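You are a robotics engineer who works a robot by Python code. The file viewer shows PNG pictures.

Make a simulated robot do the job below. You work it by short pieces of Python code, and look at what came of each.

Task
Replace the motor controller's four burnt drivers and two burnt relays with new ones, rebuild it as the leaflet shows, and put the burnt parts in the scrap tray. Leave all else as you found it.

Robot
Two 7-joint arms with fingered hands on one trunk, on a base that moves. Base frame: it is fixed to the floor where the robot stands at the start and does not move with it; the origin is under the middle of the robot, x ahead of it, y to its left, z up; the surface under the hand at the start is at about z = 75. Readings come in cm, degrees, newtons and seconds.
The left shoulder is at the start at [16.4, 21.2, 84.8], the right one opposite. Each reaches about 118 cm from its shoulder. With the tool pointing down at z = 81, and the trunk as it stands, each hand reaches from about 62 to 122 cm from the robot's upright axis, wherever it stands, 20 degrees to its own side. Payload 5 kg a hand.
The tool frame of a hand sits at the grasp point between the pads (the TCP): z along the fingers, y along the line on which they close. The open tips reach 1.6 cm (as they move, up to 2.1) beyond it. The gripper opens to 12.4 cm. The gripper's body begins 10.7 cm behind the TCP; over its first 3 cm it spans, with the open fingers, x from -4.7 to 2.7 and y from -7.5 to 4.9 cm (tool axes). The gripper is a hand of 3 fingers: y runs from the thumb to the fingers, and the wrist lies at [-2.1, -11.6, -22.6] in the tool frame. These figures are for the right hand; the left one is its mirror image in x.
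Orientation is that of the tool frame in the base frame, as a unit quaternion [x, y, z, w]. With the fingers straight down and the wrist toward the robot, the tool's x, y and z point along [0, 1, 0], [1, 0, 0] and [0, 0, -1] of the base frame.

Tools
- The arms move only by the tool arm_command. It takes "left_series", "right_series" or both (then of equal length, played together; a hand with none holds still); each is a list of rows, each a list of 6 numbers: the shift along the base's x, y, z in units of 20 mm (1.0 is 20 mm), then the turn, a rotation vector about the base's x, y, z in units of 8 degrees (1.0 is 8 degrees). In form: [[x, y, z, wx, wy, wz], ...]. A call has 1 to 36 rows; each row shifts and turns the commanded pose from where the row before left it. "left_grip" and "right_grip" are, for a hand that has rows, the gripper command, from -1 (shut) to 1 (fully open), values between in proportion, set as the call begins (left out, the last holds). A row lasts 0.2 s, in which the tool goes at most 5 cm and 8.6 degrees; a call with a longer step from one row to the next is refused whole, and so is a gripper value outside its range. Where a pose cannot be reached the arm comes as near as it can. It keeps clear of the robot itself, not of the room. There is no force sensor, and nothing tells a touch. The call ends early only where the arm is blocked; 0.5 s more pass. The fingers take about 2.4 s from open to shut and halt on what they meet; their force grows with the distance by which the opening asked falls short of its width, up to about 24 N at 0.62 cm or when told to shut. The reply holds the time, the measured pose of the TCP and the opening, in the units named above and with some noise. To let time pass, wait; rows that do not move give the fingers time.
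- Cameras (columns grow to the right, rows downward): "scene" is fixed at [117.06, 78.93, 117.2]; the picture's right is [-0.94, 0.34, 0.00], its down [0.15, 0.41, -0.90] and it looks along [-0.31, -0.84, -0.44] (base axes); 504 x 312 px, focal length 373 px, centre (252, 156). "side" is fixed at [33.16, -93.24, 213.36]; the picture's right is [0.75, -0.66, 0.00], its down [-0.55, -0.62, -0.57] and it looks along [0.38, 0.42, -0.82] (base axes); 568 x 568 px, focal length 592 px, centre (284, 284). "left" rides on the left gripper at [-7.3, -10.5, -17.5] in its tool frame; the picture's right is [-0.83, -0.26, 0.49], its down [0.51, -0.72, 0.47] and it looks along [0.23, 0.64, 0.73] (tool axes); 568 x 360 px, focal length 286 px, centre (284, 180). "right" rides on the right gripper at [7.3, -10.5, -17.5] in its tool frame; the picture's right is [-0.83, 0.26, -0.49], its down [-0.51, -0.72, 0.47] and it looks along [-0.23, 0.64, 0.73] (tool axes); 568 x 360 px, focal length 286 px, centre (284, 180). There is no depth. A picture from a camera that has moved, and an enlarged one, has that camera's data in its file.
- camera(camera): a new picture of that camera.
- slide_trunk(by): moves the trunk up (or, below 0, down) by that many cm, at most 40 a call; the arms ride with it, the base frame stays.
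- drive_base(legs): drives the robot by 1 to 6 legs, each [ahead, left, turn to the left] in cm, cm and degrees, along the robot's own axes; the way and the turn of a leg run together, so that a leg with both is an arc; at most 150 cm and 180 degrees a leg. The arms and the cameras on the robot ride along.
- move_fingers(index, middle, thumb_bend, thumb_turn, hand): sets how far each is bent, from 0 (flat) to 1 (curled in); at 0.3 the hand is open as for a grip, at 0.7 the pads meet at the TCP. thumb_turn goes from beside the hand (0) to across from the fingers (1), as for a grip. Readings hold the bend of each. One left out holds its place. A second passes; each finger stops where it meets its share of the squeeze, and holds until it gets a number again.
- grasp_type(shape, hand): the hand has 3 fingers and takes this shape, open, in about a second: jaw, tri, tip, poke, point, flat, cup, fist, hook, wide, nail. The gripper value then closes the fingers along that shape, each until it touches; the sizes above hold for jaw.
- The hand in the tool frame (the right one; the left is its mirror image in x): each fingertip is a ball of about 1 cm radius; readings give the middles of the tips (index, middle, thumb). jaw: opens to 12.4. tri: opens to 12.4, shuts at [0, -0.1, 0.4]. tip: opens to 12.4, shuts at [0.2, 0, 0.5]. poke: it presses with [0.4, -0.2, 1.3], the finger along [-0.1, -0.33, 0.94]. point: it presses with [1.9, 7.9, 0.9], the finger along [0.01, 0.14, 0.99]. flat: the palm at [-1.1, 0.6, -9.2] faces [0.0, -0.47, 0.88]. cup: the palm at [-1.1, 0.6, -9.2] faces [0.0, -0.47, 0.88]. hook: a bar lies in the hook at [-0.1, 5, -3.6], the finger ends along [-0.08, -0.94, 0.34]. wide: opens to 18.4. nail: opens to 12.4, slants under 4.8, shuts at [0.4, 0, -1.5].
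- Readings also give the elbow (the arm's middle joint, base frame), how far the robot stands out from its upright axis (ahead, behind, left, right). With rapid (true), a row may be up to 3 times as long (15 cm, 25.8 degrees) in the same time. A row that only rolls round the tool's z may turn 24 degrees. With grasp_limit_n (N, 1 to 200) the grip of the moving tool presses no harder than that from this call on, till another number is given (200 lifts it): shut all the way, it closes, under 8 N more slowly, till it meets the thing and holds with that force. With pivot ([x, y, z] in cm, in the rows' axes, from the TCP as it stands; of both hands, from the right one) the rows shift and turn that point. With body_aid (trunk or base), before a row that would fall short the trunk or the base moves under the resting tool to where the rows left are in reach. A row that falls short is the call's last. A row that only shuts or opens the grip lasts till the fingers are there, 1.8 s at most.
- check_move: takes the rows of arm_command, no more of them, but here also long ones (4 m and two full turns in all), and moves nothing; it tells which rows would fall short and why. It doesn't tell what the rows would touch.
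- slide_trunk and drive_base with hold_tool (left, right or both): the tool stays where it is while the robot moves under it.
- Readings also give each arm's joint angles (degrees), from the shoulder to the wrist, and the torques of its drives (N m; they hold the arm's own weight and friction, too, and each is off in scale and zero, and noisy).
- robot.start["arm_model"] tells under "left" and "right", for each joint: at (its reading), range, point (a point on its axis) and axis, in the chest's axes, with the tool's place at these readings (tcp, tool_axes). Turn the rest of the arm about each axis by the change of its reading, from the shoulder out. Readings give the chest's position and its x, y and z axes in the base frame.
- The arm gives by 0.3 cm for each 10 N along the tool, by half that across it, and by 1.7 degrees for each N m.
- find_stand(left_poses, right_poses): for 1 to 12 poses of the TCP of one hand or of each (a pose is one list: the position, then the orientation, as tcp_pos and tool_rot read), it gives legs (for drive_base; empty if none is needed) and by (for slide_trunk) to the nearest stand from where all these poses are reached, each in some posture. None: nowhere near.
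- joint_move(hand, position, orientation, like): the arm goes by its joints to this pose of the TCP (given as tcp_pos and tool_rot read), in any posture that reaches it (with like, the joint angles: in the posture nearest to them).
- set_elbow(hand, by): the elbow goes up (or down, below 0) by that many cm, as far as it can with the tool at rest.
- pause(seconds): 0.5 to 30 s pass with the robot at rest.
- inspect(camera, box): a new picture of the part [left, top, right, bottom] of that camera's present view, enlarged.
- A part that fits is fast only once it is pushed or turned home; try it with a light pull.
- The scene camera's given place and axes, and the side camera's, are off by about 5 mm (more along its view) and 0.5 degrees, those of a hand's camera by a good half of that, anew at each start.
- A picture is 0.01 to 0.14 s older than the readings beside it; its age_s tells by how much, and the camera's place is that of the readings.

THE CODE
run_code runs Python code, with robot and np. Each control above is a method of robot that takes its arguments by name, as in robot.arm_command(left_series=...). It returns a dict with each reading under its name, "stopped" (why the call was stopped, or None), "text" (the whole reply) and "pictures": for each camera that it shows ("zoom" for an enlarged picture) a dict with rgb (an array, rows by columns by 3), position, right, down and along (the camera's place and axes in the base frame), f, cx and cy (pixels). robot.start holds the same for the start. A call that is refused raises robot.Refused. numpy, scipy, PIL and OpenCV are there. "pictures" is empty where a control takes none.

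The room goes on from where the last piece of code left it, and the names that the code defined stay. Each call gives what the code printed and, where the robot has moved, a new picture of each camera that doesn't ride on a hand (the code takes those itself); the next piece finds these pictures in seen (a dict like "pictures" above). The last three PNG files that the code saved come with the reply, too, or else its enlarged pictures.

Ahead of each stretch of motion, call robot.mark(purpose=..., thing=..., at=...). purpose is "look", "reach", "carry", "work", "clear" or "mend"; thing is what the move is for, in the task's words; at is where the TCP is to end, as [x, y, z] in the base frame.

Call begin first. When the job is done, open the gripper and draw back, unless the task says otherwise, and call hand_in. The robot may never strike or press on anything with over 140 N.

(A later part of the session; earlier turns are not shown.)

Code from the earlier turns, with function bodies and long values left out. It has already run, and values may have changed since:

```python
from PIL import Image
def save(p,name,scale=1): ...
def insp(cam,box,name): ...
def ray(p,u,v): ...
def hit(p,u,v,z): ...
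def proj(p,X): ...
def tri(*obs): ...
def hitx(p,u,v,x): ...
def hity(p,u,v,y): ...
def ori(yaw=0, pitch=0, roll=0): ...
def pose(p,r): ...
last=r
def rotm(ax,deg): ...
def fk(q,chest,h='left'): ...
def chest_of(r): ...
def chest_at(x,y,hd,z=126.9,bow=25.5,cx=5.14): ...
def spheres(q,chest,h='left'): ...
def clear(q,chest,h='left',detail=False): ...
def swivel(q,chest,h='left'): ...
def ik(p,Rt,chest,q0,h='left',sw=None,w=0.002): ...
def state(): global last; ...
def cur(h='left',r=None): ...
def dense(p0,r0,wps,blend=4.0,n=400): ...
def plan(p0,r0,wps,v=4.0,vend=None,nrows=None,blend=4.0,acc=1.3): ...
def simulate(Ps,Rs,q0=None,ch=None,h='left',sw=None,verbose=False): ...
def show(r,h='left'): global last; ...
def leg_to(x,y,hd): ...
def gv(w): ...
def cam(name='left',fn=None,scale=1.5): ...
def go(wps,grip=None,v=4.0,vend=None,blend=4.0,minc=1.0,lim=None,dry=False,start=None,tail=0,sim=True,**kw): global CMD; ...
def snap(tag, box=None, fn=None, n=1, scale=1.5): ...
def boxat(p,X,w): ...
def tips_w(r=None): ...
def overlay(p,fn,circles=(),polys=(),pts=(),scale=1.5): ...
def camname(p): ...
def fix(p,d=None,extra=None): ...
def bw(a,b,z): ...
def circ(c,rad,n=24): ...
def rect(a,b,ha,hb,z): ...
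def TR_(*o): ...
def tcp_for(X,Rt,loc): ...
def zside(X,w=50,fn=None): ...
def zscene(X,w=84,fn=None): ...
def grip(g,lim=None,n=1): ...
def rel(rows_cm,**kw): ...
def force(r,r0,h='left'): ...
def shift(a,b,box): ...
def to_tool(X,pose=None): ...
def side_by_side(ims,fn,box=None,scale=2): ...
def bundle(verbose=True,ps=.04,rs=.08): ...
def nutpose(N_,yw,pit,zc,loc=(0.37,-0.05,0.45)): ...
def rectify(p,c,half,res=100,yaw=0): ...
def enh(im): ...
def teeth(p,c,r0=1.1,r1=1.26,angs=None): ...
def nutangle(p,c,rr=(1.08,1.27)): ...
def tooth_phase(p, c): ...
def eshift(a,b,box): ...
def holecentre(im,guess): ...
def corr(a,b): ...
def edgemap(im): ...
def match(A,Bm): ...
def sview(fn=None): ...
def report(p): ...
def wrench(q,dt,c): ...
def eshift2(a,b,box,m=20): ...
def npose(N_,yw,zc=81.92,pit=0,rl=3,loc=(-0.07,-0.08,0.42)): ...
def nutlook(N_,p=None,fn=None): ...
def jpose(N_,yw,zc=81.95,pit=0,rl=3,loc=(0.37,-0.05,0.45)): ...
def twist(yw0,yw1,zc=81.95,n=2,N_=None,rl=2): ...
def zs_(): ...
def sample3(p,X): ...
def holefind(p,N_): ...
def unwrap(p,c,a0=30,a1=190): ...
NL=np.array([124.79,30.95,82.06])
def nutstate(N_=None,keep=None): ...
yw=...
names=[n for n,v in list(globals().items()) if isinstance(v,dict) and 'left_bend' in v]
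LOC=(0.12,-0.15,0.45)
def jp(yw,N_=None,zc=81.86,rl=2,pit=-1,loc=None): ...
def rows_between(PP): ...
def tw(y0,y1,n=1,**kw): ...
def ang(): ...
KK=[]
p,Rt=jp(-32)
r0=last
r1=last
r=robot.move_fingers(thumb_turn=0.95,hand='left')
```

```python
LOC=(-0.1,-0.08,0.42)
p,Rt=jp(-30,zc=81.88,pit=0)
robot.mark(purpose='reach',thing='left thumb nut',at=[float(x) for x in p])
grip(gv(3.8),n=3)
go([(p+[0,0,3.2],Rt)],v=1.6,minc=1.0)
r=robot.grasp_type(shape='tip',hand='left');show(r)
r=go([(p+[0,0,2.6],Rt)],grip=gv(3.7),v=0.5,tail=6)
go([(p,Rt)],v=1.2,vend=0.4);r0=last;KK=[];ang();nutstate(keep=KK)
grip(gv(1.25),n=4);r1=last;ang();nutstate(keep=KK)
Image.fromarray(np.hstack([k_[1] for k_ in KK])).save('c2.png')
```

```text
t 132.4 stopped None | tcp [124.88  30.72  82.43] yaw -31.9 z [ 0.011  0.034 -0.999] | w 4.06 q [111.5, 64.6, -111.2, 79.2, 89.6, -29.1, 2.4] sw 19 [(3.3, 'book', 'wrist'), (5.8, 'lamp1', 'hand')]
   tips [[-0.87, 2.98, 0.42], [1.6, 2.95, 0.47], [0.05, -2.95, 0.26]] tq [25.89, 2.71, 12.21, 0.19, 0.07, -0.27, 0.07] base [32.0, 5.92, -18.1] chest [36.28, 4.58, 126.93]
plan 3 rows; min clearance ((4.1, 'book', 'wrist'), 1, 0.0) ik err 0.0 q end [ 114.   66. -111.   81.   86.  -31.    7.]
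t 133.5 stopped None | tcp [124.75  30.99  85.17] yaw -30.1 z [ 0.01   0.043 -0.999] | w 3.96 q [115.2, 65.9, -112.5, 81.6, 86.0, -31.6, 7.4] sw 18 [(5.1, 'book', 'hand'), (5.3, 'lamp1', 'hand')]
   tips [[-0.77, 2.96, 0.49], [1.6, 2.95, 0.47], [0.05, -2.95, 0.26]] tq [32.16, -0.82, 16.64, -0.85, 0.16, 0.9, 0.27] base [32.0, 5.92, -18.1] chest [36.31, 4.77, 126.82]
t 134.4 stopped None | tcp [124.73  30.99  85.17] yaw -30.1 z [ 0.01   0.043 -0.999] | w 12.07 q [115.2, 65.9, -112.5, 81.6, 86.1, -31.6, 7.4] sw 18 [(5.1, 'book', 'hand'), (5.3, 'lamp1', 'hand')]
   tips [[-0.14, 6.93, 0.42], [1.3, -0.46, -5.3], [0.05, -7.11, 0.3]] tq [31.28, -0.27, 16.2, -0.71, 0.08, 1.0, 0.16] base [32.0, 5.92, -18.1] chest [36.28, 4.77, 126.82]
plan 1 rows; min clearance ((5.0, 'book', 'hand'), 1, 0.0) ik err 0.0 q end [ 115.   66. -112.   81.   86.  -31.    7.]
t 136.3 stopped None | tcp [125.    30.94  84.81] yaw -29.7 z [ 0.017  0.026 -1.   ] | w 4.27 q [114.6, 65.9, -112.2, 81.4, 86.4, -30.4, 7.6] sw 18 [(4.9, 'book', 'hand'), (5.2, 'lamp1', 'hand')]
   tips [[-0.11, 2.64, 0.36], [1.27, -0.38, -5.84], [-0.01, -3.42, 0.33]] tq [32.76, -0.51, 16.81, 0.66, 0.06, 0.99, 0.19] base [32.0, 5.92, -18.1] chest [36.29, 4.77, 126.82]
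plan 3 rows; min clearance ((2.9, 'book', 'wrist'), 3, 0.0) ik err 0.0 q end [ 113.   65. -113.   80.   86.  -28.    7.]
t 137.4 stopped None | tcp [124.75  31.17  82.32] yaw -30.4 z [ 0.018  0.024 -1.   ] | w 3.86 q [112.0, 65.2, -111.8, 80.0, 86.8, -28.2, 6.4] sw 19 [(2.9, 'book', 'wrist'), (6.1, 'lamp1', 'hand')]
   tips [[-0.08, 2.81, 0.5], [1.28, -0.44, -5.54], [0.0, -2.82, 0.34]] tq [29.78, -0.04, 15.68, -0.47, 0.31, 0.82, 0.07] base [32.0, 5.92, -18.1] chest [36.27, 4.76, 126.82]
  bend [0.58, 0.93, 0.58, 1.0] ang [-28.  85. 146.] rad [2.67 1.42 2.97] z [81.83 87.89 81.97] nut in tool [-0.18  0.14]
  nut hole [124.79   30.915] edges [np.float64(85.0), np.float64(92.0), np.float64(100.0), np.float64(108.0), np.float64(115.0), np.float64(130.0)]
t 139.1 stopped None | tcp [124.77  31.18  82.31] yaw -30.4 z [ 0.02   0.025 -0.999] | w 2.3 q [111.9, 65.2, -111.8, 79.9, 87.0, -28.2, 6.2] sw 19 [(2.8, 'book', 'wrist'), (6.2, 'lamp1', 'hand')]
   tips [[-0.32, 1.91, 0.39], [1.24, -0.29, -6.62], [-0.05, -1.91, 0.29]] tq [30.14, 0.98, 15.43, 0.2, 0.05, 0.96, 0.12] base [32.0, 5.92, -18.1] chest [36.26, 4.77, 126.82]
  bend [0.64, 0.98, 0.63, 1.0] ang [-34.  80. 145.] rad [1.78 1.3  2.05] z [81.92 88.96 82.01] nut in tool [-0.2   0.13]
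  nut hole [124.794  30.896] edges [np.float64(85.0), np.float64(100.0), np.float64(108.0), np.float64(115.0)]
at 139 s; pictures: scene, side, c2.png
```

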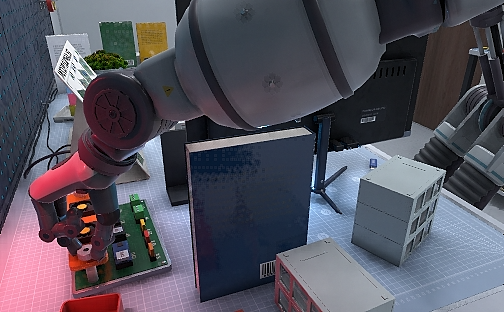

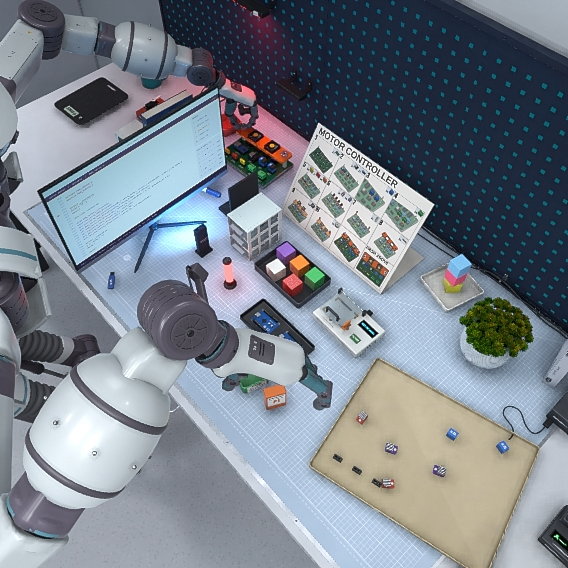

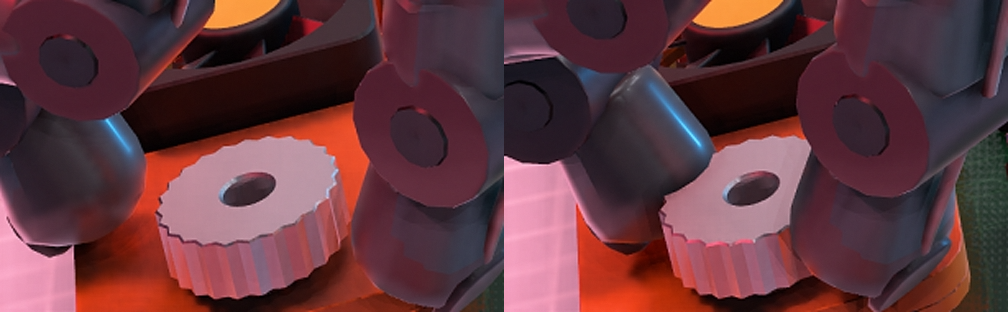

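```python
robot.mark(purpose='work',thing='left thumb nut (loosen)',at=[float(x) for x in jp(60)[0]])
KK=[];kw=dict(zc=81.88,pit=0);yw=-30
r=tw(yw,yw+8,**kw);yw+=8;ang();nutstate(keep=KK)
r=robot.move_fingers(thumb_turn=1.0,hand='left');show(r);ang();nutstate(keep=KK)
r=tw(yw,yw+8,**kw);yw+=8;ang();nutstate(keep=KK)
Image.fromarray(np.hstack([k_[1] for k_ in KK])).save('c2.png')
```

```text
t 139.8 stopped None | tcp [124.83  30.99  82.36] yaw -22.4 z [ 0.013  0.031 -0.999] | w 2.22 q [115.0, 64.9, -115.6, 82.5, 74.3, -29.4, 26.0] sw 21 [(2.3, 'book', 'wrist'), (6.0, 'lamp1', 'hand')]
   tips [[-0.32, 1.91, 0.39], [1.22, -0.22, -6.97], [0.3, -1.88, 0.24]] tq [30.08, 1.06, 14.29, -0.45, -0.18, 0.48, 0.16] base [32.0, 5.91, -18.1] chest [36.43, 4.65, 126.75]
  bend [0.64, 1.0, 0.63, 1.0] ang [-30.  79. 147.] rad [1.95 1.06 1.89] z [81.96 89.37 82.13] nut in tool [-0.06 -0.02]
  nut hole [124.794  30.896] edges [np.float64(85.4), np.float64(92.6), np.float64(100.6), np.float64(108.8), np.float64(119.6), np.float64(124.4)]
t 140.7 stopped None | tcp [124.84  30.97  82.37] yaw -22.4 z [ 0.009  0.033 -0.999] | w 2.27 q [115.0, 64.8, -115.6, 82.5, 74.5, -29.5, 25.7] sw 21 [(2.4, 'book', 'wrist'), (5.9, 'lamp1', 'hand')]
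   tips [[-0.32, 1.91, 0.39], [1.16, -0.33, -7.12], [-0.52, -1.88, 0.26]] tq [30.0, 1.83, 14.58, -1.74, -0.43, 0.03, 0.18] base [32.0, 5.92, -18.1] chest [36.44, 4.66, 126.75]
  bend [0.64, 1.0, 0.64, 1.0] ang [-30.  83. 172.] rad [1.97 0.99 1.9 ] z [81.96 89.53 82.1 ] nut in tool [-0.05 -0.04]
  nut hole [124.794  30.896] edges [np.float64(86.6), np.float64(93.8), np.float64(101.8), np.float64(110.0), np.float64(126.0), np.float64(131.8)]
t 141.3 stopped None | tcp [124.74  30.84  82.43] yaw -14.8 z [ 0.007  0.03  -1.   ] | w 2.26 q [114.5, 64.7, -114.8, 84.1, 64.9, -33.2, 40.9] sw 20 [(2.1, 'book', 'wrist'), (6.1, 'lamp1', 'hand')]
   tips [[-0.32, 1.91, 0.39], [1.16, -0.33, -7.12], [-0.26, -1.88, 0.24]] tq [30.19, 3.25, 14.92, -2.51, -0.6, -0.21, 0.08] base [32.0, 5.91, -18.1] chest [36.43, 4.61, 126.75]
  bend [0.64, 1.0, 0.64, 1.0] ang [-28.  98. 176.] rad [1.94 0.89 1.94] z [82.03 89.58 82.18] nut in tool [0.11 0.02]
  nut hole [124.794  30.896] edges [np.float64(87.6), np.float64(95.0), np.float64(102.6), np.float64(110.8), np.float64(126.8), np.float64(132.6)]
at 141 s; pictures: scene, side, c2.png
```

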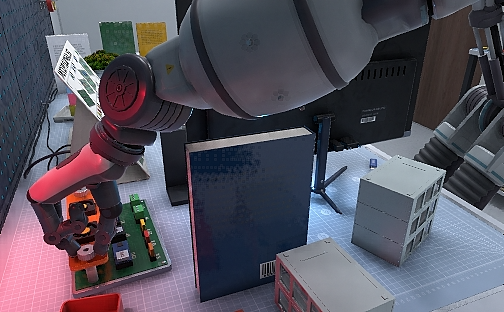

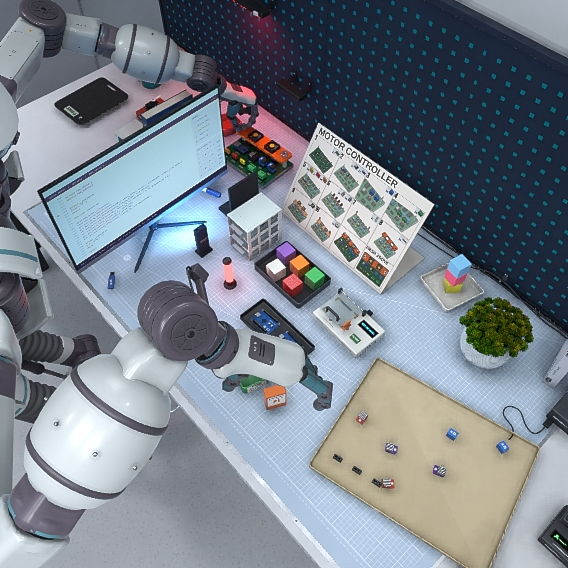

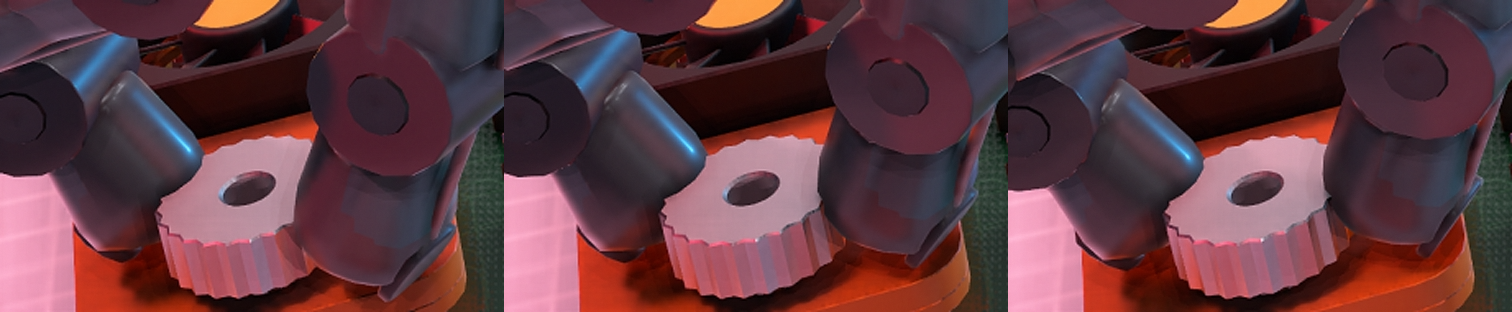

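```python
robot.mark(purpose='work',thing='left thumb nut (try clockwise)',at=[float(x) for x in jp(-38)[0]])
KK=[]
r=robot.arm_command(left_series=rows_between([jp(y,**kw) for y in (yw,yw-4,yw-8)]),left_grip=gv(1.25));show(r);yw-=8;ang();nutstate(keep=KK)
for i in range(2):
    r=tw(yw,yw-8,**kw);yw-=8;ang();nutstate(keep=KK)
Image.fromarray(np.hstack([k_[1] for k_ in KK])).save('c2.png')
```

```text
t 142.1 stopped None | tcp [124.7   30.91  82.54] yaw -22.2 z [ 0.014  0.029 -0.999] | w 1.97 q [115.1, 64.8, -116.2, 82.6, 74.1, -29.2, 26.7] sw 21 [(2.2, 'book', 'wrist'), (6.1, 'lamp1', 'hand')]
   tips [[-0.38, 1.94, 0.48], [1.19, -0.5, -6.73], [-0.28, -1.83, 0.27]] tq [29.9, 1.82, 14.09, -3.24, -0.68, 0.15, -0.19] base [32.0, 5.92, -18.1] chest [36.28, 4.52, 126.85]
  bend [0.64, 0.98, 0.65, 1.0] ang [-35. 101. 168.] rad [1.92 1.07 1.93] z [82.05 89.3  82.26] nut in tool [0.06 0.07]
  nut hole [124.794  30.896] edges [np.float64(86.6), np.float64(93.8), np.float64(101.6), np.float64(109.8), np.float64(125.8), np.float64(131.6)]
t 142.7 stopped None | tcp [124.74  30.95  82.53] yaw -30.3 z [ 0.02   0.025 -0.999] | w 1.96 q [114.0, 64.9, -114.7, 80.3, 87.4, -27.3, 7.0] sw 21 [(2.9, 'book', 'wrist'), (6.0, 'lamp1', 'hand')]
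   tips [[-0.37, 1.93, 0.53], [1.13, -0.24, -7.14], [-0.48, -1.81, 0.33]] tq [30.51, 1.96, 16.06, -3.08, -0.53, 1.12, -0.17] base [32.0, 5.92, -18.1] chest [36.28, 4.57, 126.84]
  bend [0.64, 1.0, 0.65, 1.0] ang [-42.  80. 165.] rad [1.93 0.93 1.92] z [82.   89.7  82.18] nut in tool [0.01 0.04]
  nut hole [124.794  30.896] edges [np.float64(86.4), np.float64(93.8), np.float64(101.6), np.float64(109.6), np.float64(131.6)]
t 143.5 stopped None | tcp [124.73  30.95  82.55] yaw -38.0 z [ 0.022  0.028 -0.999] | w 1.91 q [111.3, 64.8, -111.0, 77.7, 99.3, -28.8, -11.9] sw 19 [(2.6, 'book', 'cam'), (6.2, 'lamp1', 'hand')]
   tips [[-0.37, 1.93, 0.53], [1.13, -0.24, -7.14], [-0.81, -1.74, 0.25]] tq [29.66, 3.21, 15.21, -1.96, -0.29, 0.67, 0.02] base [32.0, 5.92, -18.1] chest [36.26, 4.55, 126.85]
  bend [0.63, 1.0, 0.65, 0.99] ang [-50.  71. 167.] rad [1.92 0.88 1.97] z [82.01 89.73 82.27] nut in tool [0.02 0.05]
  nut hole [124.794  30.896] edges [np.float64(86.0), np.float64(93.2), np.float64(101.0), np.float64(109.2), np.float64(125.2), np.float64(131.0), np.float64(139.0)]
at 143 s; pictures: scene, side, c2.png
```

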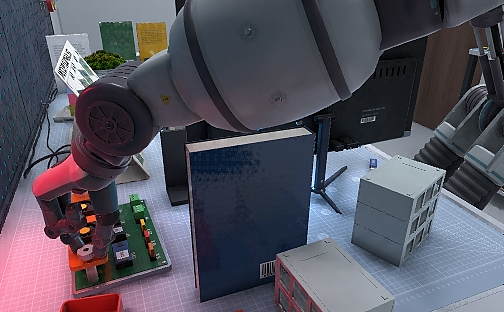

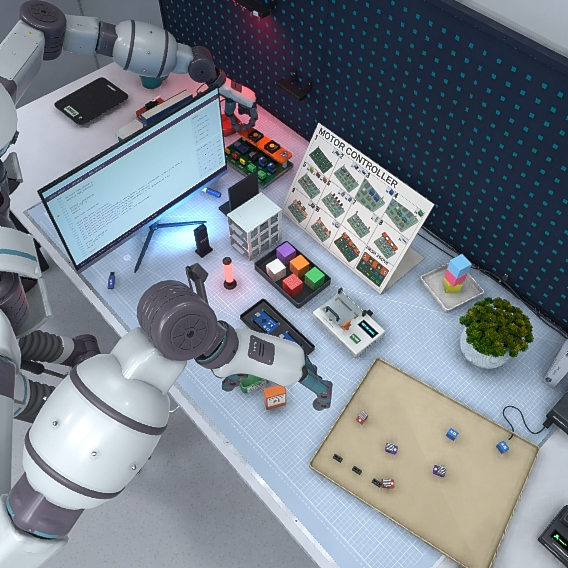

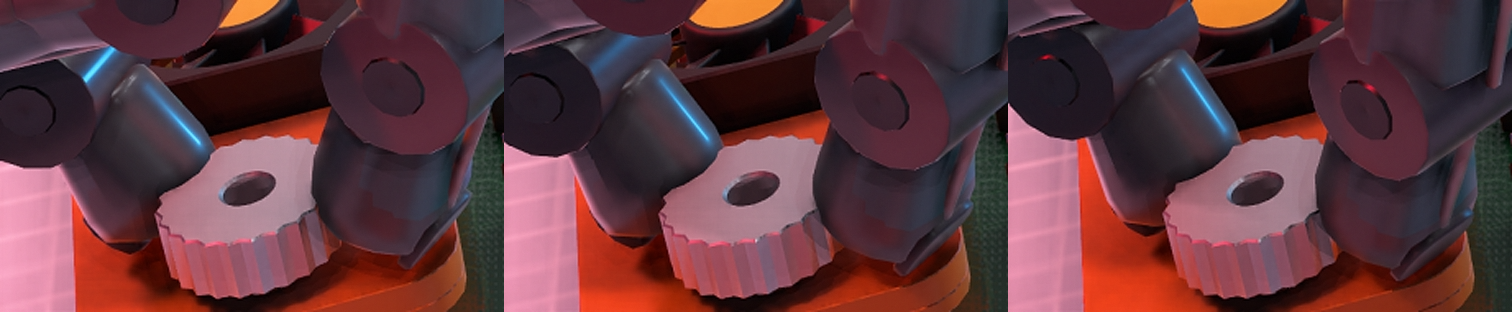

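```python
LOC=(0.05,-0.12,0.45);kw=dict(zc=81.84,pit=-2.5)
p,Rt=jp(-32,**kw)
robot.mark(purpose='reach',thing='left thumb nut',at=[float(x) for x in p])
grip(gv(3.8),n=3)
go([(p+[0,0,3.2],Rt)],v=1.6,minc=1.0)
r=robot.grasp_type(shape='jaw',hand='left');show(r)
r=go([(p+[0,0,2.6],Rt)],grip=gv(3.6),v=0.5,tail=7)
go([(p,Rt)],v=1.2,vend=0.4);r0=last;KK=[];ang();nutstate(keep=KK)
grip(gv(0.9),n=4);r1=last;ang();nutstate(keep=KK)
robot.mark(purpose='work',thing='left thumb nut (loosen)',at=[float(x) for x in jp(60,**kw)[0]])
yw=-32
for i in range(3):
    r=tw(yw,yw+8,**kw);yw+=8;ang();nutstate(keep=KK)
Image.fromarray(np.vstack([np.hstack([k_[1] for k_ in KK[1:3]]),np.hstack([k_[1] for k_ in KK[3:5]])])).save('c2.png')
```

```text
t 145.3 stopped None | tcp [124.74  31.11  82.38] yaw -38.2 z [ 0.024  0.029 -0.999] | w 3.84 q [111.2, 64.8, -110.7, 77.5, 99.8, -28.8, -12.7] sw 19 [(2.4, 'book', 'cam'), (6.0, 'lamp1', 'hand')]
   tips [[-0.14, 2.96, 0.54], [1.21, -0.29, -5.65], [0.03, -3.04, 0.41]] tq [29.8, 0.59, 14.64, 0.54, 0.51, 0.25, 0.17] base [32.0, 5.92, -18.1] chest [36.32, 4.69, 126.8]
plan 3 rows; min clearance ((3.5, 'book', 'cam'), 1, 0.0) ik err 0.0 q end [ 116.   65. -113.   80.   91.  -34.    2.]
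t 146.4 stopped None | tcp [124.91  30.66  85.39] yaw -31.9 z [-0.024  0.048 -0.999] | w 3.94 q [117.2, 64.4, -114.7, 79.7, 92.3, -33.0, 1.8] sw 19 [(4.6, 'lamp1', 'hand'), (6.1, 'book', 'cam')]
   tips [[-0.14, 2.96, 0.54], [1.21, -0.29, -5.65], [0.03, -3.04, 0.41]] tq [33.05, -1.9, 16.6, -0.96, 0.26, 1.03, -0.08] base [32.0, 5.92, -18.1] chest [36.33, 4.61, 126.85]
t 147.3 stopped None | tcp [124.93  30.65  85.39] yaw -31.9 z [-0.024  0.048 -0.999] | w 11.54 q [117.1, 64.4, -114.7, 79.6, 92.4, -33.0, 1.6] sw 19 [(4.7, 'lamp1', 'hand'), (6.0, 'book', 'cam')]
   tips [[-0.85, 7.0, 0.4], [1.52, 6.84, 0.5], [0.0, -7.06, 0.2]] tq [32.27, -1.33, 16.13, 0.08, 0.04, 0.96, 0.23] base [32.0, 5.92, -18.1] chest [36.31, 4.61, 126.85]
plan 2 rows; min clearance ((4.7, 'lamp1', 'hand'), 1, 0.0) ik err 0.0 q end [ 117.   64. -115.   80.   92.  -32.    2.]
t 149.9 stopped None | tcp [124.89  30.78  84.91] yaw -31.9 z [-0.021  0.055 -0.998] | w 3.52 q [116.8, 64.4, -114.9, 79.7, 91.4, -32.7, 2.3] sw 19 [(4.9, 'lamp1', 'hand'), (5.6, 'book', 'cam')]
   tips [[-0.79, 2.48, 0.43], [1.49, 2.69, 0.37], [-0.03, -2.52, 0.26]] tq [32.21, -1.63, 16.16, -1.02, 0.27, 1.13, 0.19] base [32.0, 5.92, -18.1] chest [36.31, 4.61, 126.85]
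plan 3 rows; min clearance ((3.9, 'book', 'wrist'), 3, 0.0) ik err 0.0 q end [ 114.   63. -115.   78.   92.  -30.    2.]
t 151.0 stopped None | tcp [124.85  30.9   82.6 ] yaw -31.9 z [-0.009  0.05  -0.999] | w 3.51 q [114.2, 63.8, -114.5, 78.7, 90.9, -29.9, 2.4] sw 20 [(3.9, 'book', 'wrist'), (5.6, 'lamp1', 'hand')]
   tips [[-0.78, 2.7, 0.5], [1.46, 2.81, 0.44], [-0.08, -2.91, 0.35]] tq [30.09, 0.73, 13.47, 0.32, -0.03, 0.51, 0.01] base [32.0, 5.92, -18.1] chest [36.35, 4.62, 126.87]
  bend [0.59, 0.58, 0.59, 1.0] ang [-48.  -5. 150.] rad [2.86 3.22 2.84] z [81.98 82.12 82.35] nut in tool [-0.01 -0.06]
  nut hole [124.79   30.915] edges [np.float64(86.2), np.float64(93.4), np.float64(101.2), np.float64(116.2), np.float64(131.2)]
t 152.7 stopped None | tcp [124.8   30.96  82.5 ] yaw -31.8 z [-0.01   0.051 -0.999] | w 1.46 q [114.2, 63.9, -114.5, 78.7, 91.0, -30.0, 2.3] sw 20 [(3.9, 'book', 'wrist'), (5.8, 'lamp1', 'hand')]
   tips [[-0.93, 1.86, 0.53], [1.64, 1.34, 0.35], [-0.06, -1.93, 0.33]] tq [30.27, -0.48, 14.63, 0.22, 0.4, 0.88, 0.01] base [32.0, 5.92, -18.1] chest [36.3, 4.66, 126.87]
  bend [0.65, 0.69, 0.65, 1.0] ang [-58.  20. 149.] rad [2.05 2.13 1.94] z [81.87 82.17 82.24] nut in tool [-0.03  0.01]
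  nut hole [124.794  30.896] edges [np.float64(86.2), np.float64(101.2), np.float64(109.4), np.float64(116.4)]
t 153.4 stopped None | tcp [124.78  30.98  82.57] yaw -24.1 z [-0.02   0.049 -0.999] | w 1.5 q [116.7, 63.5, -118.2, 80.6, 81.1, -30.1, 19.4] sw 22 [(3.3, 'book', 'wrist'), (5.8, 'lamp1', 'hand')]
   tips [[-0.93, 1.86, 0.53], [1.43, 1.51, 0.38], [0.22, -1.95, 0.29]] tq [30.02, -1.26, 14.44, -1.58, -0.25, 0.66, 0.28] base [32.0, 5.91, -18.1] chest [36.3, 4.61, 126.89]
  bend [0.65, 0.68, 0.65, 1.0] ang [-50.  21. 149.] rad [2.02 2.08 2.  ] z [81.94 82.19 82.36] nut in tool [-0.04  0.04]
  nut hole [124.794  30.896] edges [np.float64(86.6), np.float64(93.8), np.float64(101.6), np.float64(125.6)]
t 154.3 stopped None | tcp [124.66  30.88  82.61] yaw -16.2 z [-0.026  0.048 -0.999] | w 1.48 q [116.9, 63.3, -118.3, 82.5, 70.3, -33.2, 36.2] sw 22 [(2.9, 'book', 'wrist'), (5.9, 'lamp1', 'hand')]
   tips [[-0.92, 1.69, 0.45], [1.53, 1.41, 0.3], [0.35, -1.97, 0.29]] tq [30.52, -0.69, 15.26, -3.78, -0.58, 0.45, 0.18] base [32.0, 5.92, -18.1] chest [36.28, 4.69, 126.89]
  bend [0.66, 0.68, 0.65, 1.0] ang [-49.  32. 157.] rad [1.86 1.93 2.1 ] z [82.06 82.32 82.41] nut in tool [0.08 0.13]
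  nut hole [124.794  30.896] edges [np.float64(87.2), np.float64(94.4), np.float64(102.2), np.float64(110.4), np.float64(126.4)]
t 155.0 stopped None | tcp [124.81  30.86  82.4 ] yaw -8.4 z [-0.033  0.038 -0.999] | w 1.49 q [117.6, 62.6, -119.2, 83.7, 63.7, -36.6, 49.4] sw 22 [(3.2, 'book', 'wrist'), (5.9, 'lamp1', 'hand')]
   tips [[-0.83, 1.52, 0.4], [1.53, 1.41, 0.3], [0.09, -1.9, 0.28]] tq [32.41, -0.41, 14.89, -4.75, -1.31, 0.17, 0.2] base [31.99, 5.91, -18.1] chest [36.27, 4.64, 126.88]
  bend [0.66, 0.68, 0.65, 1.0] ang [-39.  37. 171.] rad [1.78 2.04 1.88] z [81.92 82.1  82.2 ] nut in tool [ 0.07 -0.02]
  nut hole [124.794  30.896] edges [np.float64(81.8), np.float64(97.8), np.float64(105.2), np.float64(113.8), np.float64(129.8), np.float64(135.4)]
at 155 s; pictures: scene, side, c2.png
```

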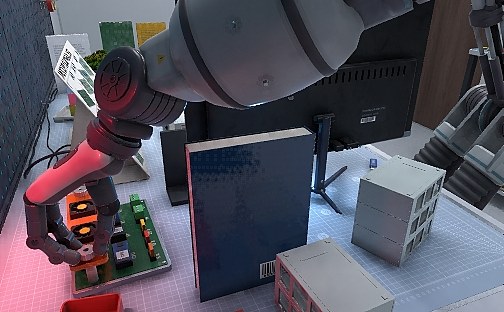

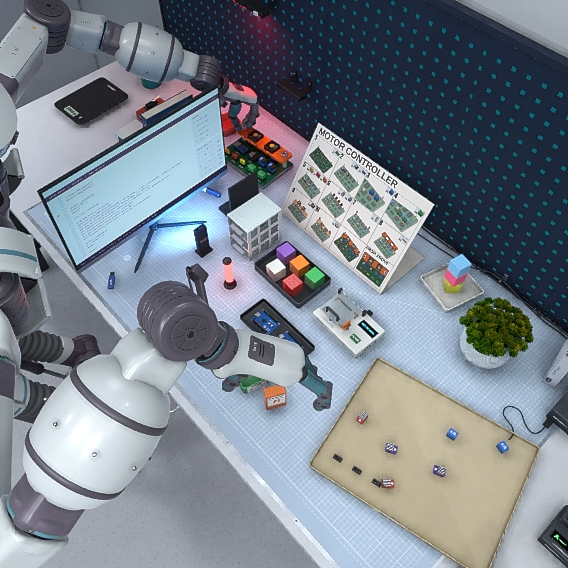

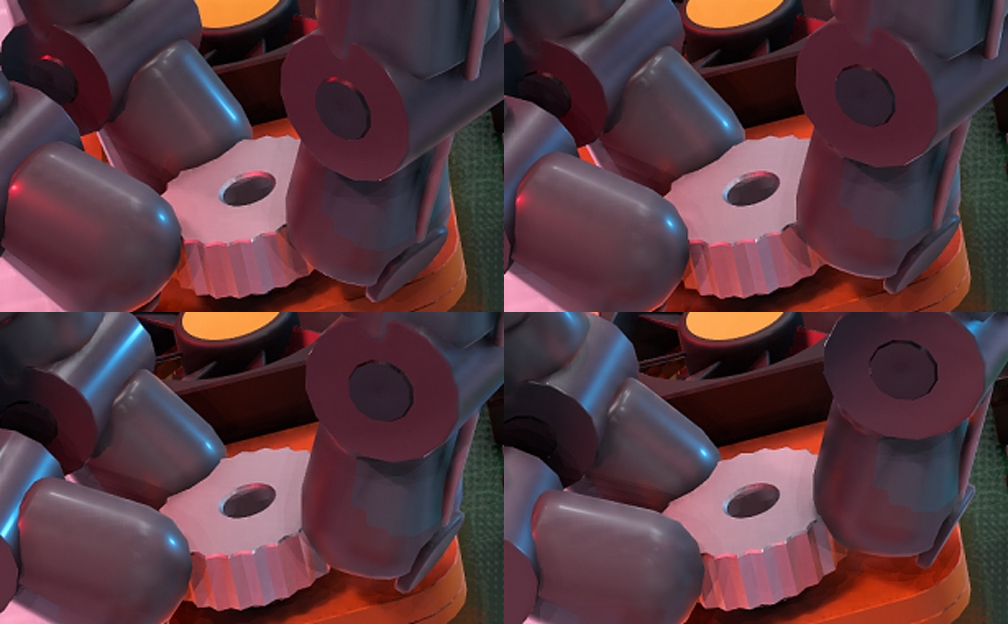

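```python
LOC=(0.15,-0.15,0.42);kw=dict(zc=81.9,pit=4,rl=0)
p,Rt=jp(-8,**kw)
robot.mark(purpose='reach',thing='left thumb nut',at=[float(x) for x in p])
grip(gv(3.3),n=2)
go([(p,Rt)],v=0.6,minc=0.8);r0=last;KK=[];ang();nutstate(keep=KK)
grip(gv(0.6),n=4);r1=last;ang();nutstate(keep=KK)
robot.mark(purpose='work',thing='left thumb nut (loosen)',at=[float(x) for x in jp(60,**kw)[0]])
yw=-8
for i in range(4):
    r=tw(yw,yw+8,**kw);yw+=8;ang();nutstate(keep=KK)
Image.fromarray(np.vstack([np.hstack([k_[1] for k_ in KK[0:3]]),np.hstack([k_[1] for k_ in KK[3:6]])])).save('c2.png')
```

```text
t 156.5 stopped None | tcp [125.    31.02  82.29] yaw -8.2 z [-0.031  0.042 -0.999] | w 3.46 q [117.5, 62.6, -119.2, 83.5, 63.3, -36.7, 49.8] sw 22 [(2.9, 'book', 'wrist'), (6.0, 'lamp1', 'hand')]
   tips [[-0.83, 2.76, 0.57], [1.61, 2.59, 0.42], [0.04, -2.67, 0.32]] tq [32.71, -2.45, 15.59, -0.14, -0.21, 0.49, 0.14] base [32.0, 5.92, -18.1] chest [36.41, 4.66, 126.82]
plan 6 rows; min clearance ((0.7, 'book', 'wrist'), 6, 0.0) ik err 0.0 q end [ 115.   65. -117.   87.   52.  -33.   60.]
Traceback (most recent call last):
  File "code105", line 5, in <module>
    go([(p,Rt)],v=0.6,minc=0.8);r0=last;KK=[];ang();nutstate(keep=KK)
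    ~~^^^^^^^^^^^^^^^^^^^^^^^^^
  File "code25", line 9, in go
    if c[0][0]<minc or e>0.3: raise RuntimeError('clearance/ik')
                              ^^^^^^^^^^^^^^^^^^^^^^^^^^^^^^^^^^
RuntimeError: clearance/ik
at 157 s; pictures: scene, side
```

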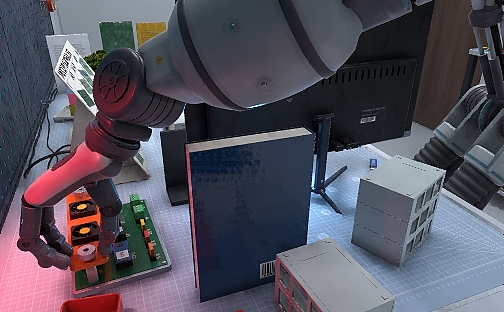

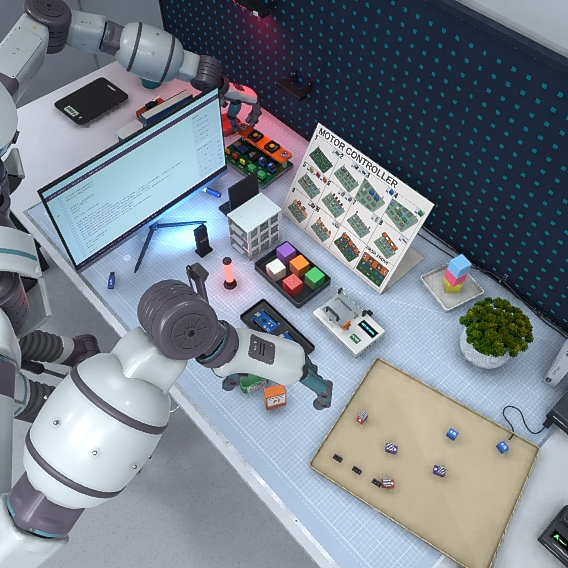

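```python
p,Rt=jp(4,**kw)
go([(p,Rt)],v=1.6,minc=1.2);r0=last;KK=[];ang();nutstate(keep=KK)
grip(gv(0.6),n=4);r1=last;ang();nutstate(keep=KK)
robot.mark(purpose='work',thing='left thumb nut (loosen)',at=[float(x) for x in jp(60,**kw)[0]])
yw=4
for i in range(4):
    r=tw(yw,yw+8,**kw);yw+=8;ang();nutstate(keep=KK)
Image.fromarray(np.vstack([np.hstack([k_[1] for k_ in KK[0:3]]),np.hstack([k_[1] for k_ in KK[3:6]])])).save('c2.png')
```

```text
plan 5 rows; min clearance ((2.1, 'book', 'wrist'), 4, 0.0) ik err 0.0 q end [ 114.   64. -116.   89.   45.  -42.   76.]
t 158.0 stopped None | tcp [124.73  30.73  82.33] yaw 4.2 z [ 0.061  0.004 -0.998] | w 3.45 q [114.1, 64.1, -115.4, 88.6, 45.5, -42.6, 75.2] sw 20 [(2.3, 'book', 'wrist'), (5.8, 'monitor', 'cam')]
   tips [[-0.85, 2.66, 0.48], [1.61, 2.59, 0.42], [0.04, -2.67, 0.32]] tq [33.03, 0.51, 16.83, -0.61, -0.72, 0.28, 0.22] base [32.0, 5.92, -18.1] chest [36.41, 4.66, 126.82]
  bend [0.6, 0.6, 0.59, 1.0] ang [ -18.   33. -172.] rad [2.82 2.89 2.73] z [82.01 82.07 81.85] nut in tool [0.22 0.06]
  nut hole [124.794  30.912] edges [np.float64(81.8), np.float64(97.8), np.float64(105.4), np.float64(129.8), np.float64(135.4)]
t 161.7 stopped None | tcp [124.74  30.78  82.47] yaw 4.3 z [ 0.065 -0.    -0.998] | w 1.76 q [114.0, 64.3, -115.3, 88.8, 45.2, -42.6, 75.6] sw 20 [(2.3, 'book', 'wrist'), (5.7, 'monitor', 'cam')]
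   tips [[-1.01, 1.6, 0.38], [1.45, 1.54, 0.3], [0.06, -1.92, 0.36]] tq [32.45, 0.05, 16.57, -2.45, -1.34, 0.37, 0.07] base [32.0, 5.92, -18.1] chest [36.37, 4.55, 126.86]
  bend [0.67, 0.67, 0.64, 1.0] ang [ -33.   45. -173.] rad [1.95 1.97 1.96] z [82.2  82.26 81.99] nut in tool [0.17 0.04]
  nut hole [124.794  30.896] edges [np.float64(81.4), np.float64(97.6), np.float64(105.2), np.float64(129.6), np.float64(135.2)]
t 162.3 stopped None | tcp [124.64  30.61  82.41] yaw 12.0 z [ 0.062  0.016 -0.998] | w 1.77 q [114.6, 62.9, -115.7, 89.5, 43.3, -49.0, 84.0] sw 20 [(3.3, 'book', 'hand'), (5.7, 'monitor', 'cam')]
   tips [[-0.95, 1.5, 0.39], [1.48, 1.64, 0.3], [0.23, -1.85, 0.31]] tq [32.02, 2.13, 15.93, -2.71, -1.44, -0.57, 0.2] base [32.0, 5.91, -18.1] chest [36.37, 4.5, 126.67]
  bend [0.67, 0.66, 0.64, 1.0] ang [ -32.   51. -166.] rad [1.81 1.86 2.04] z [82.11 82.22 81.98] nut in tool [0.3  0.19]
  nut hole [124.794  30.896] edges [np.float64(81.6), np.float64(97.6), np.float64(105.2), np.float64(113.6), np.float64(129.8), np.float64(135.2)]
t 162.9 stopped None | tcp [124.86  30.48  82.41] yaw 19.9 z [ 0.059  0.017 -0.998] | w 1.75 q [113.7, 61.4, -114.3, 89.1, 43.3, -55.2, 90.7] sw 19 [(4.5, 'book', 'hand'), (6.4, 'monitor', 'wrist')]
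   tips [[-1.01, 1.36, 0.39], [1.43, 1.85, 0.42], [0.5, -1.79, 0.29]] tq [32.71, 3.89, 15.37, -3.06, -1.61, -1.04, 0.21] base [32.0, 5.91, -18.1] chest [36.38, 4.49, 126.66]
  bend [0.68, 0.66, 0.64, 1.0] ang [ -29.   48. -161.] rad [1.96 2.02 1.86] z [82.11 82.1  82.01] nut in tool [0.47 0.07]
  nut hole [124.794  30.896] edges [np.float64(82.2), np.float64(98.2), np.float64(105.8), np.float64(114.2), np.float64(120.8), np.float64(130.2), np.float64(135.8)]
t 163.6 stopped None | tcp [124.8   30.54  82.56] yaw 27.8 z [ 0.057  0.033 -0.998] | w 1.62 q [114.3, 59.6, -114.8, 88.6, 43.8, -61.3, 97.5] sw 19 [(4.9, 'monitor', 'wrist'), (5.5, 'book', 'fore15')]
   tips [[-1.01, 1.36, 0.39], [1.61, 1.69, 0.41], [0.4, -1.82, 0.22]] tq [32.67, 5.71, 13.57, -3.45, -1.84, -1.94, 0.15] base [32.0, 5.91, -18.1] chest [36.36, 4.45, 126.57]
  bend [0.68, 0.66, 0.64, 1.0] ang [ -21.   67. -153.] rad [1.83 1.97 1.98] z [82.26 82.27 82.22] nut in tool [0.37 0.15]
  nut hole [124.798  30.892] edges [np.float64(96.8), np.float64(104.6), np.float64(111.8), np.float64(120.6), np.float64(126.8), np.float64(137.0)]
t 164.2 stopped None | tcp [124.9   30.52  82.55] yaw 35.8 z [ 0.054  0.04  -0.998] | w 1.64 q [113.5, 57.8, -113.5, 87.5, 44.9, -67.3, 103.4] sw 19 [(3.8, 'monitor', 'wrist'), (5.5, 'book', 'fore15')]
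   tips [[-1.01, 1.36, 0.39], [1.65, 1.62, 0.42], [0.26, -1.76, 0.3]] tq [32.5, 6.98, 13.53, -3.63, -1.25, -1.43, 0.12] base [32.0, 5.92, -18.1] chest [36.37, 4.55, 126.57]
  bend [0.68, 0.66, 0.64, 1.0] ang [ -14.   76. -140.] rad [1.87 1.93 1.9 ] z [82.25 82.24 82.13] nut in tool [0.41 0.13]
  nut hole [124.798  30.892] edges [np.float64(108.2), np.float64(117.2), np.float64(123.6), np.float64(133.4), np.float64(138.8)]
at 164 s; pictures: scene, side, c2.png
```

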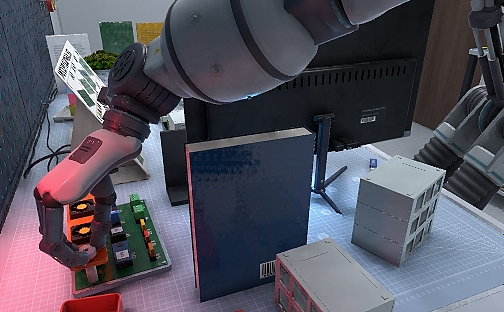

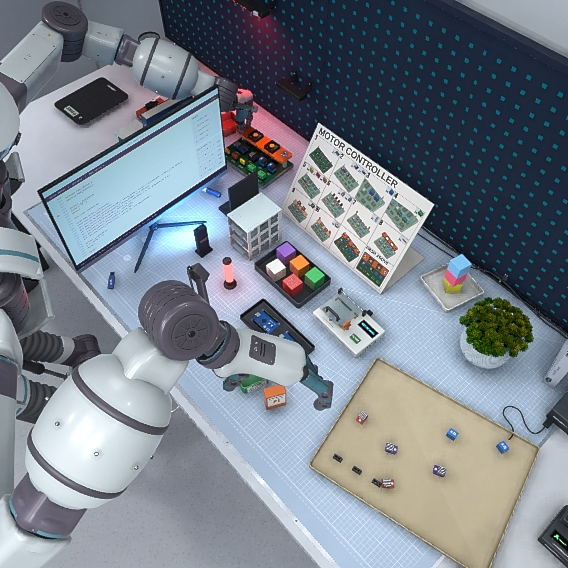

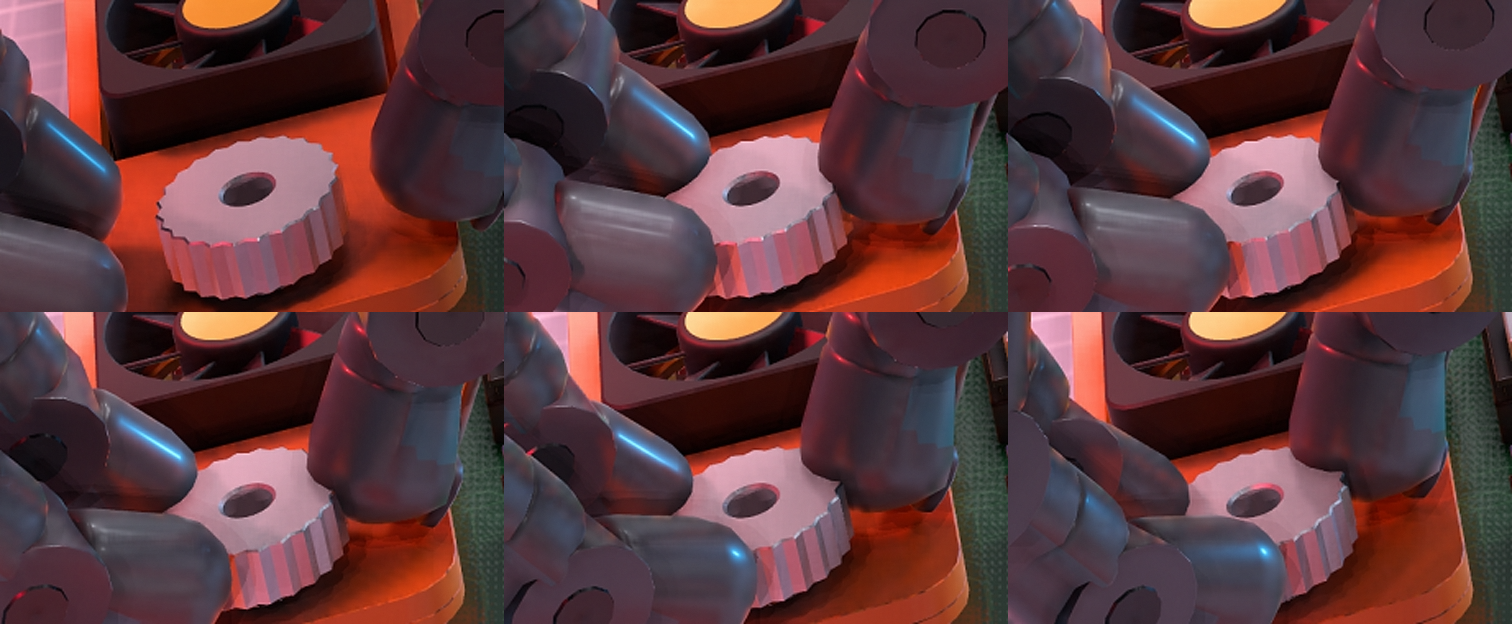

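```python
KK=[]
for i in range(3):
    p,Rt=jp(yw+8,**kw);q,e=ik(p,Rt,chest_of(last),np.array(last['left_joint angles']),'left');c=clear(q,chest_of(last),'left',True)
    if c[0][0]<1.5:print('stop',c);break
    r=tw(yw,yw+8,**kw);yw+=8;ang();nutstate(keep=KK)
Image.fromarray(np.hstack([k_[1] for k_ in KK])).save('c2.png')
_=nutlook(NL,fn='n.png')
```

```text
t 165.0 stopped None | tcp [124.92  30.66  82.51] yaw 44.1 z [ 0.051  0.048 -0.998] | w 1.58 q [112.6, 55.4, -113.1, 85.1, 47.2, -72.4, 108.8] sw 19 [(3.3, 'monitor', 'wrist'), (5.8, 'book', 'fore15')]
   tips [[-0.92, 1.5, 0.42], [1.65, 1.62, 0.42], [0.02, -1.78, 0.23]] tq [33.44, 6.1, 12.77, -1.65, -0.78, -1.83, 0.0] base [32.0, 5.92, -18.1] chest [36.38, 4.6, 126.86]
  bend [0.67, 0.67, 0.64, 1.0] ang [   3.   85. -127.] rad [1.87 2.05 1.89] z [82.2  82.2  82.16] nut in tool [0.3  0.08]
  nut hole [124.798  30.888] edges [np.float64(125.2), np.float64(130.8), np.float64(136.6)]
t 165.5 stopped None | tcp [124.96  30.7   82.51] yaw 52.1 z [ 0.043  0.046 -0.998] | w 1.57 q [111.6, 53.7, -111.6, 82.9, 49.6, -77.2, 113.7] sw 18 [(3.5, 'monitor', 'wrist'), (5.9, 'book', 'fore15')]
   tips [[-0.92, 1.5, 0.42], [1.62, 1.5, 0.3], [-0.06, -1.74, 0.3]] tq [33.93, 5.12, 12.62, -2.82, -1.07, -1.69, 0.13] base [32.0, 5.92, -18.1] chest [36.35, 4.7, 126.83]
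  bend [0.67, 0.67, 0.64, 1.0] ang [  12.   95. -117.] rad [1.87 1.95 1.84] z [82.19 82.3  82.1 ] nut in tool [0.29 0.06]
  nut hole [124.802  30.885] edges [np.float64(82.0), np.float64(100.2)]
t 166.3 stopped None | tcp [125.03  30.75  82.66] yaw 60.0 z [ 0.036  0.057 -0.998] | w 1.57 q [110.6, 51.5, -110.1, 79.9, 52.1, -82.2, 118.2] sw 17 [(4.3, 'monitor', 'wrist'), (6.3, 'book', 'fore15')]
   tips [[-0.83, 1.43, 0.48], [1.62, 1.5, 0.3], [-0.06, -1.74, 0.3]] tq [36.71, 4.22, 12.52, -1.44, -0.58, -1.96, -0.03] base [32.0, 5.92, -18.1] chest [36.46, 4.68, 126.89]
  bend [0.67, 0.68, 0.64, 1.0] ang [  21.  102. -108.] rad [1.81 1.97 1.81] z [82.28 82.46 82.24] nut in tool [0.31 0.01]
  nut hole [124.855  30.931] edges [np.float64(86.2), np.float64(109.0), np.float64(124.8)]
hole offset (x,y) [0.019 0.096] tooth phase 12.25 contrast 0.20
at 166 s; pictures: scene, side, c2.png, n.png
```

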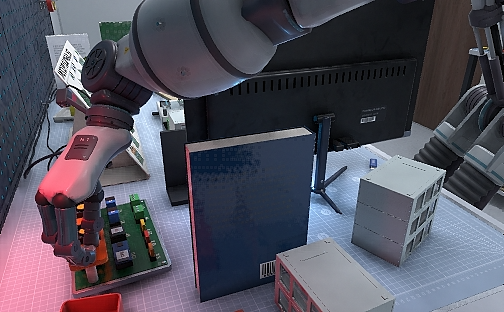

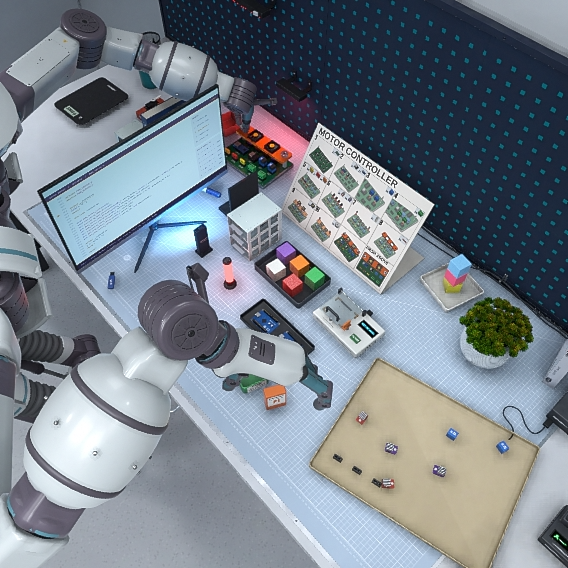

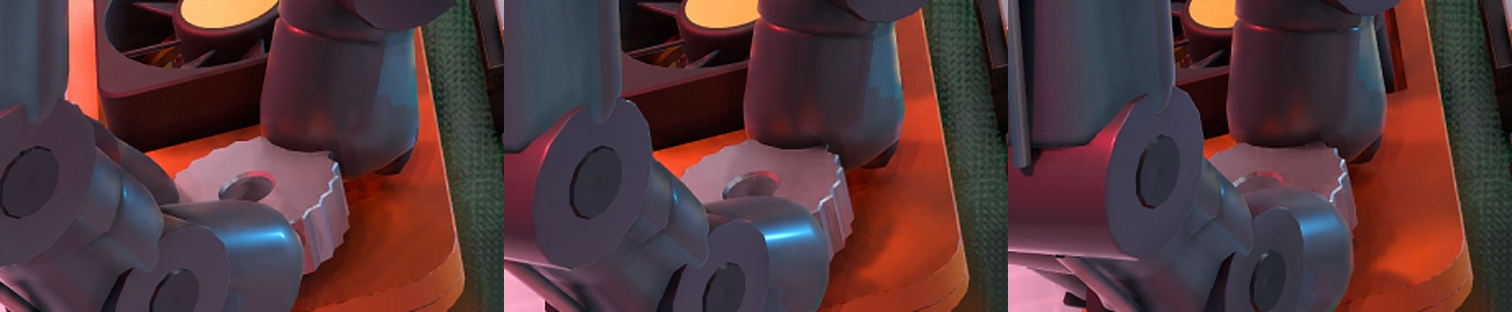

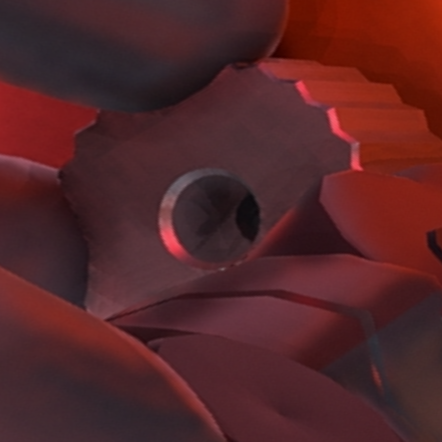

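```python
robot.mark(purpose='reach',thing='left thumb nut (next stroke)',at=[float(x) for x in jp(2,**kw)[0]])
grip(gv(3.2),n=2)
kw=dict(zc=81.95,pit=3,rl=0)
go([jp(y,**kw) for y in (45,30,15,2)],v=4.0,blend=0.5,minc=1.2);yw=2;KK=[];ang();nutstate(keep=KK)
pN,im,ph=nutlook(NL,fn='n.png')
Image.fromarray(KK[0][1]).resize((1008,624),Image.LANCZOS).save('c2.png')
```

```text
t 168.0 stopped None | tcp [124.87  30.87  82.62] yaw 60.2 z [ 0.033  0.055 -0.998] | w 3.34 q [110.6, 51.6, -110.1, 80.0, 52.3, -82.4, 118.2] sw 17 [(4.1, 'monitor', 'wrist'), (6.4, 'book', 'fore15')]
   tips [[-0.83, 2.53, 0.43], [1.58, 2.55, 0.47], [-0.06, -2.82, 0.26]] tq [35.26, 1.59, 12.79, -0.56, -0.82, -0.5, 0.25] base [32.0, 5.92, -18.1] chest [36.32, 4.52, 126.9]
plan 11 rows; min clearance ((2.1, 'book', 'wrist'), 11, 0.0) ik err 0.0 q end [ 114.   64. -115.   88.   48.  -41.   72.]
t 171.3 stopped None | tcp [124.92  30.96  82.33] yaw 1.9 z [ 0.054  0.007 -0.999] | w 3.32 q [114.0, 64.0, -115.6, 87.6, 47.2, -40.8, 71.9] sw 20 [(1.9, 'book', 'wrist'), (6.1, 'monitor', 'cam')]
   tips [[-0.83, 2.53, 0.43], [1.58, 2.55, 0.47], [0.03, -2.66, 0.33]] tq [30.28, 0.29, 14.98, -0.31, -0.52, 0.33, 0.03] base [32.0, 5.92, -18.1] chest [36.29, 4.66, 126.88]
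  bend [0.6, 0.6, 0.59, 1.0] ang [ -15.   32. -179.] rad [2.8  3.13 2.51] z [82.03 82.01 81.86] nut in tool [-0.01 -0.14]
  nut hole [124.794  30.896] edges [np.float64(80.0), np.float64(86.8), np.float64(103.0), np.float64(110.0), np.float64(118.8), np.float64(125.2), np.float64(135.0)]
hole offset (x,y) [-0.065  0.012] tooth phase 12.5 contrast 0.54
at 173 s; pictures: scene, side, n.png, c2.png
```

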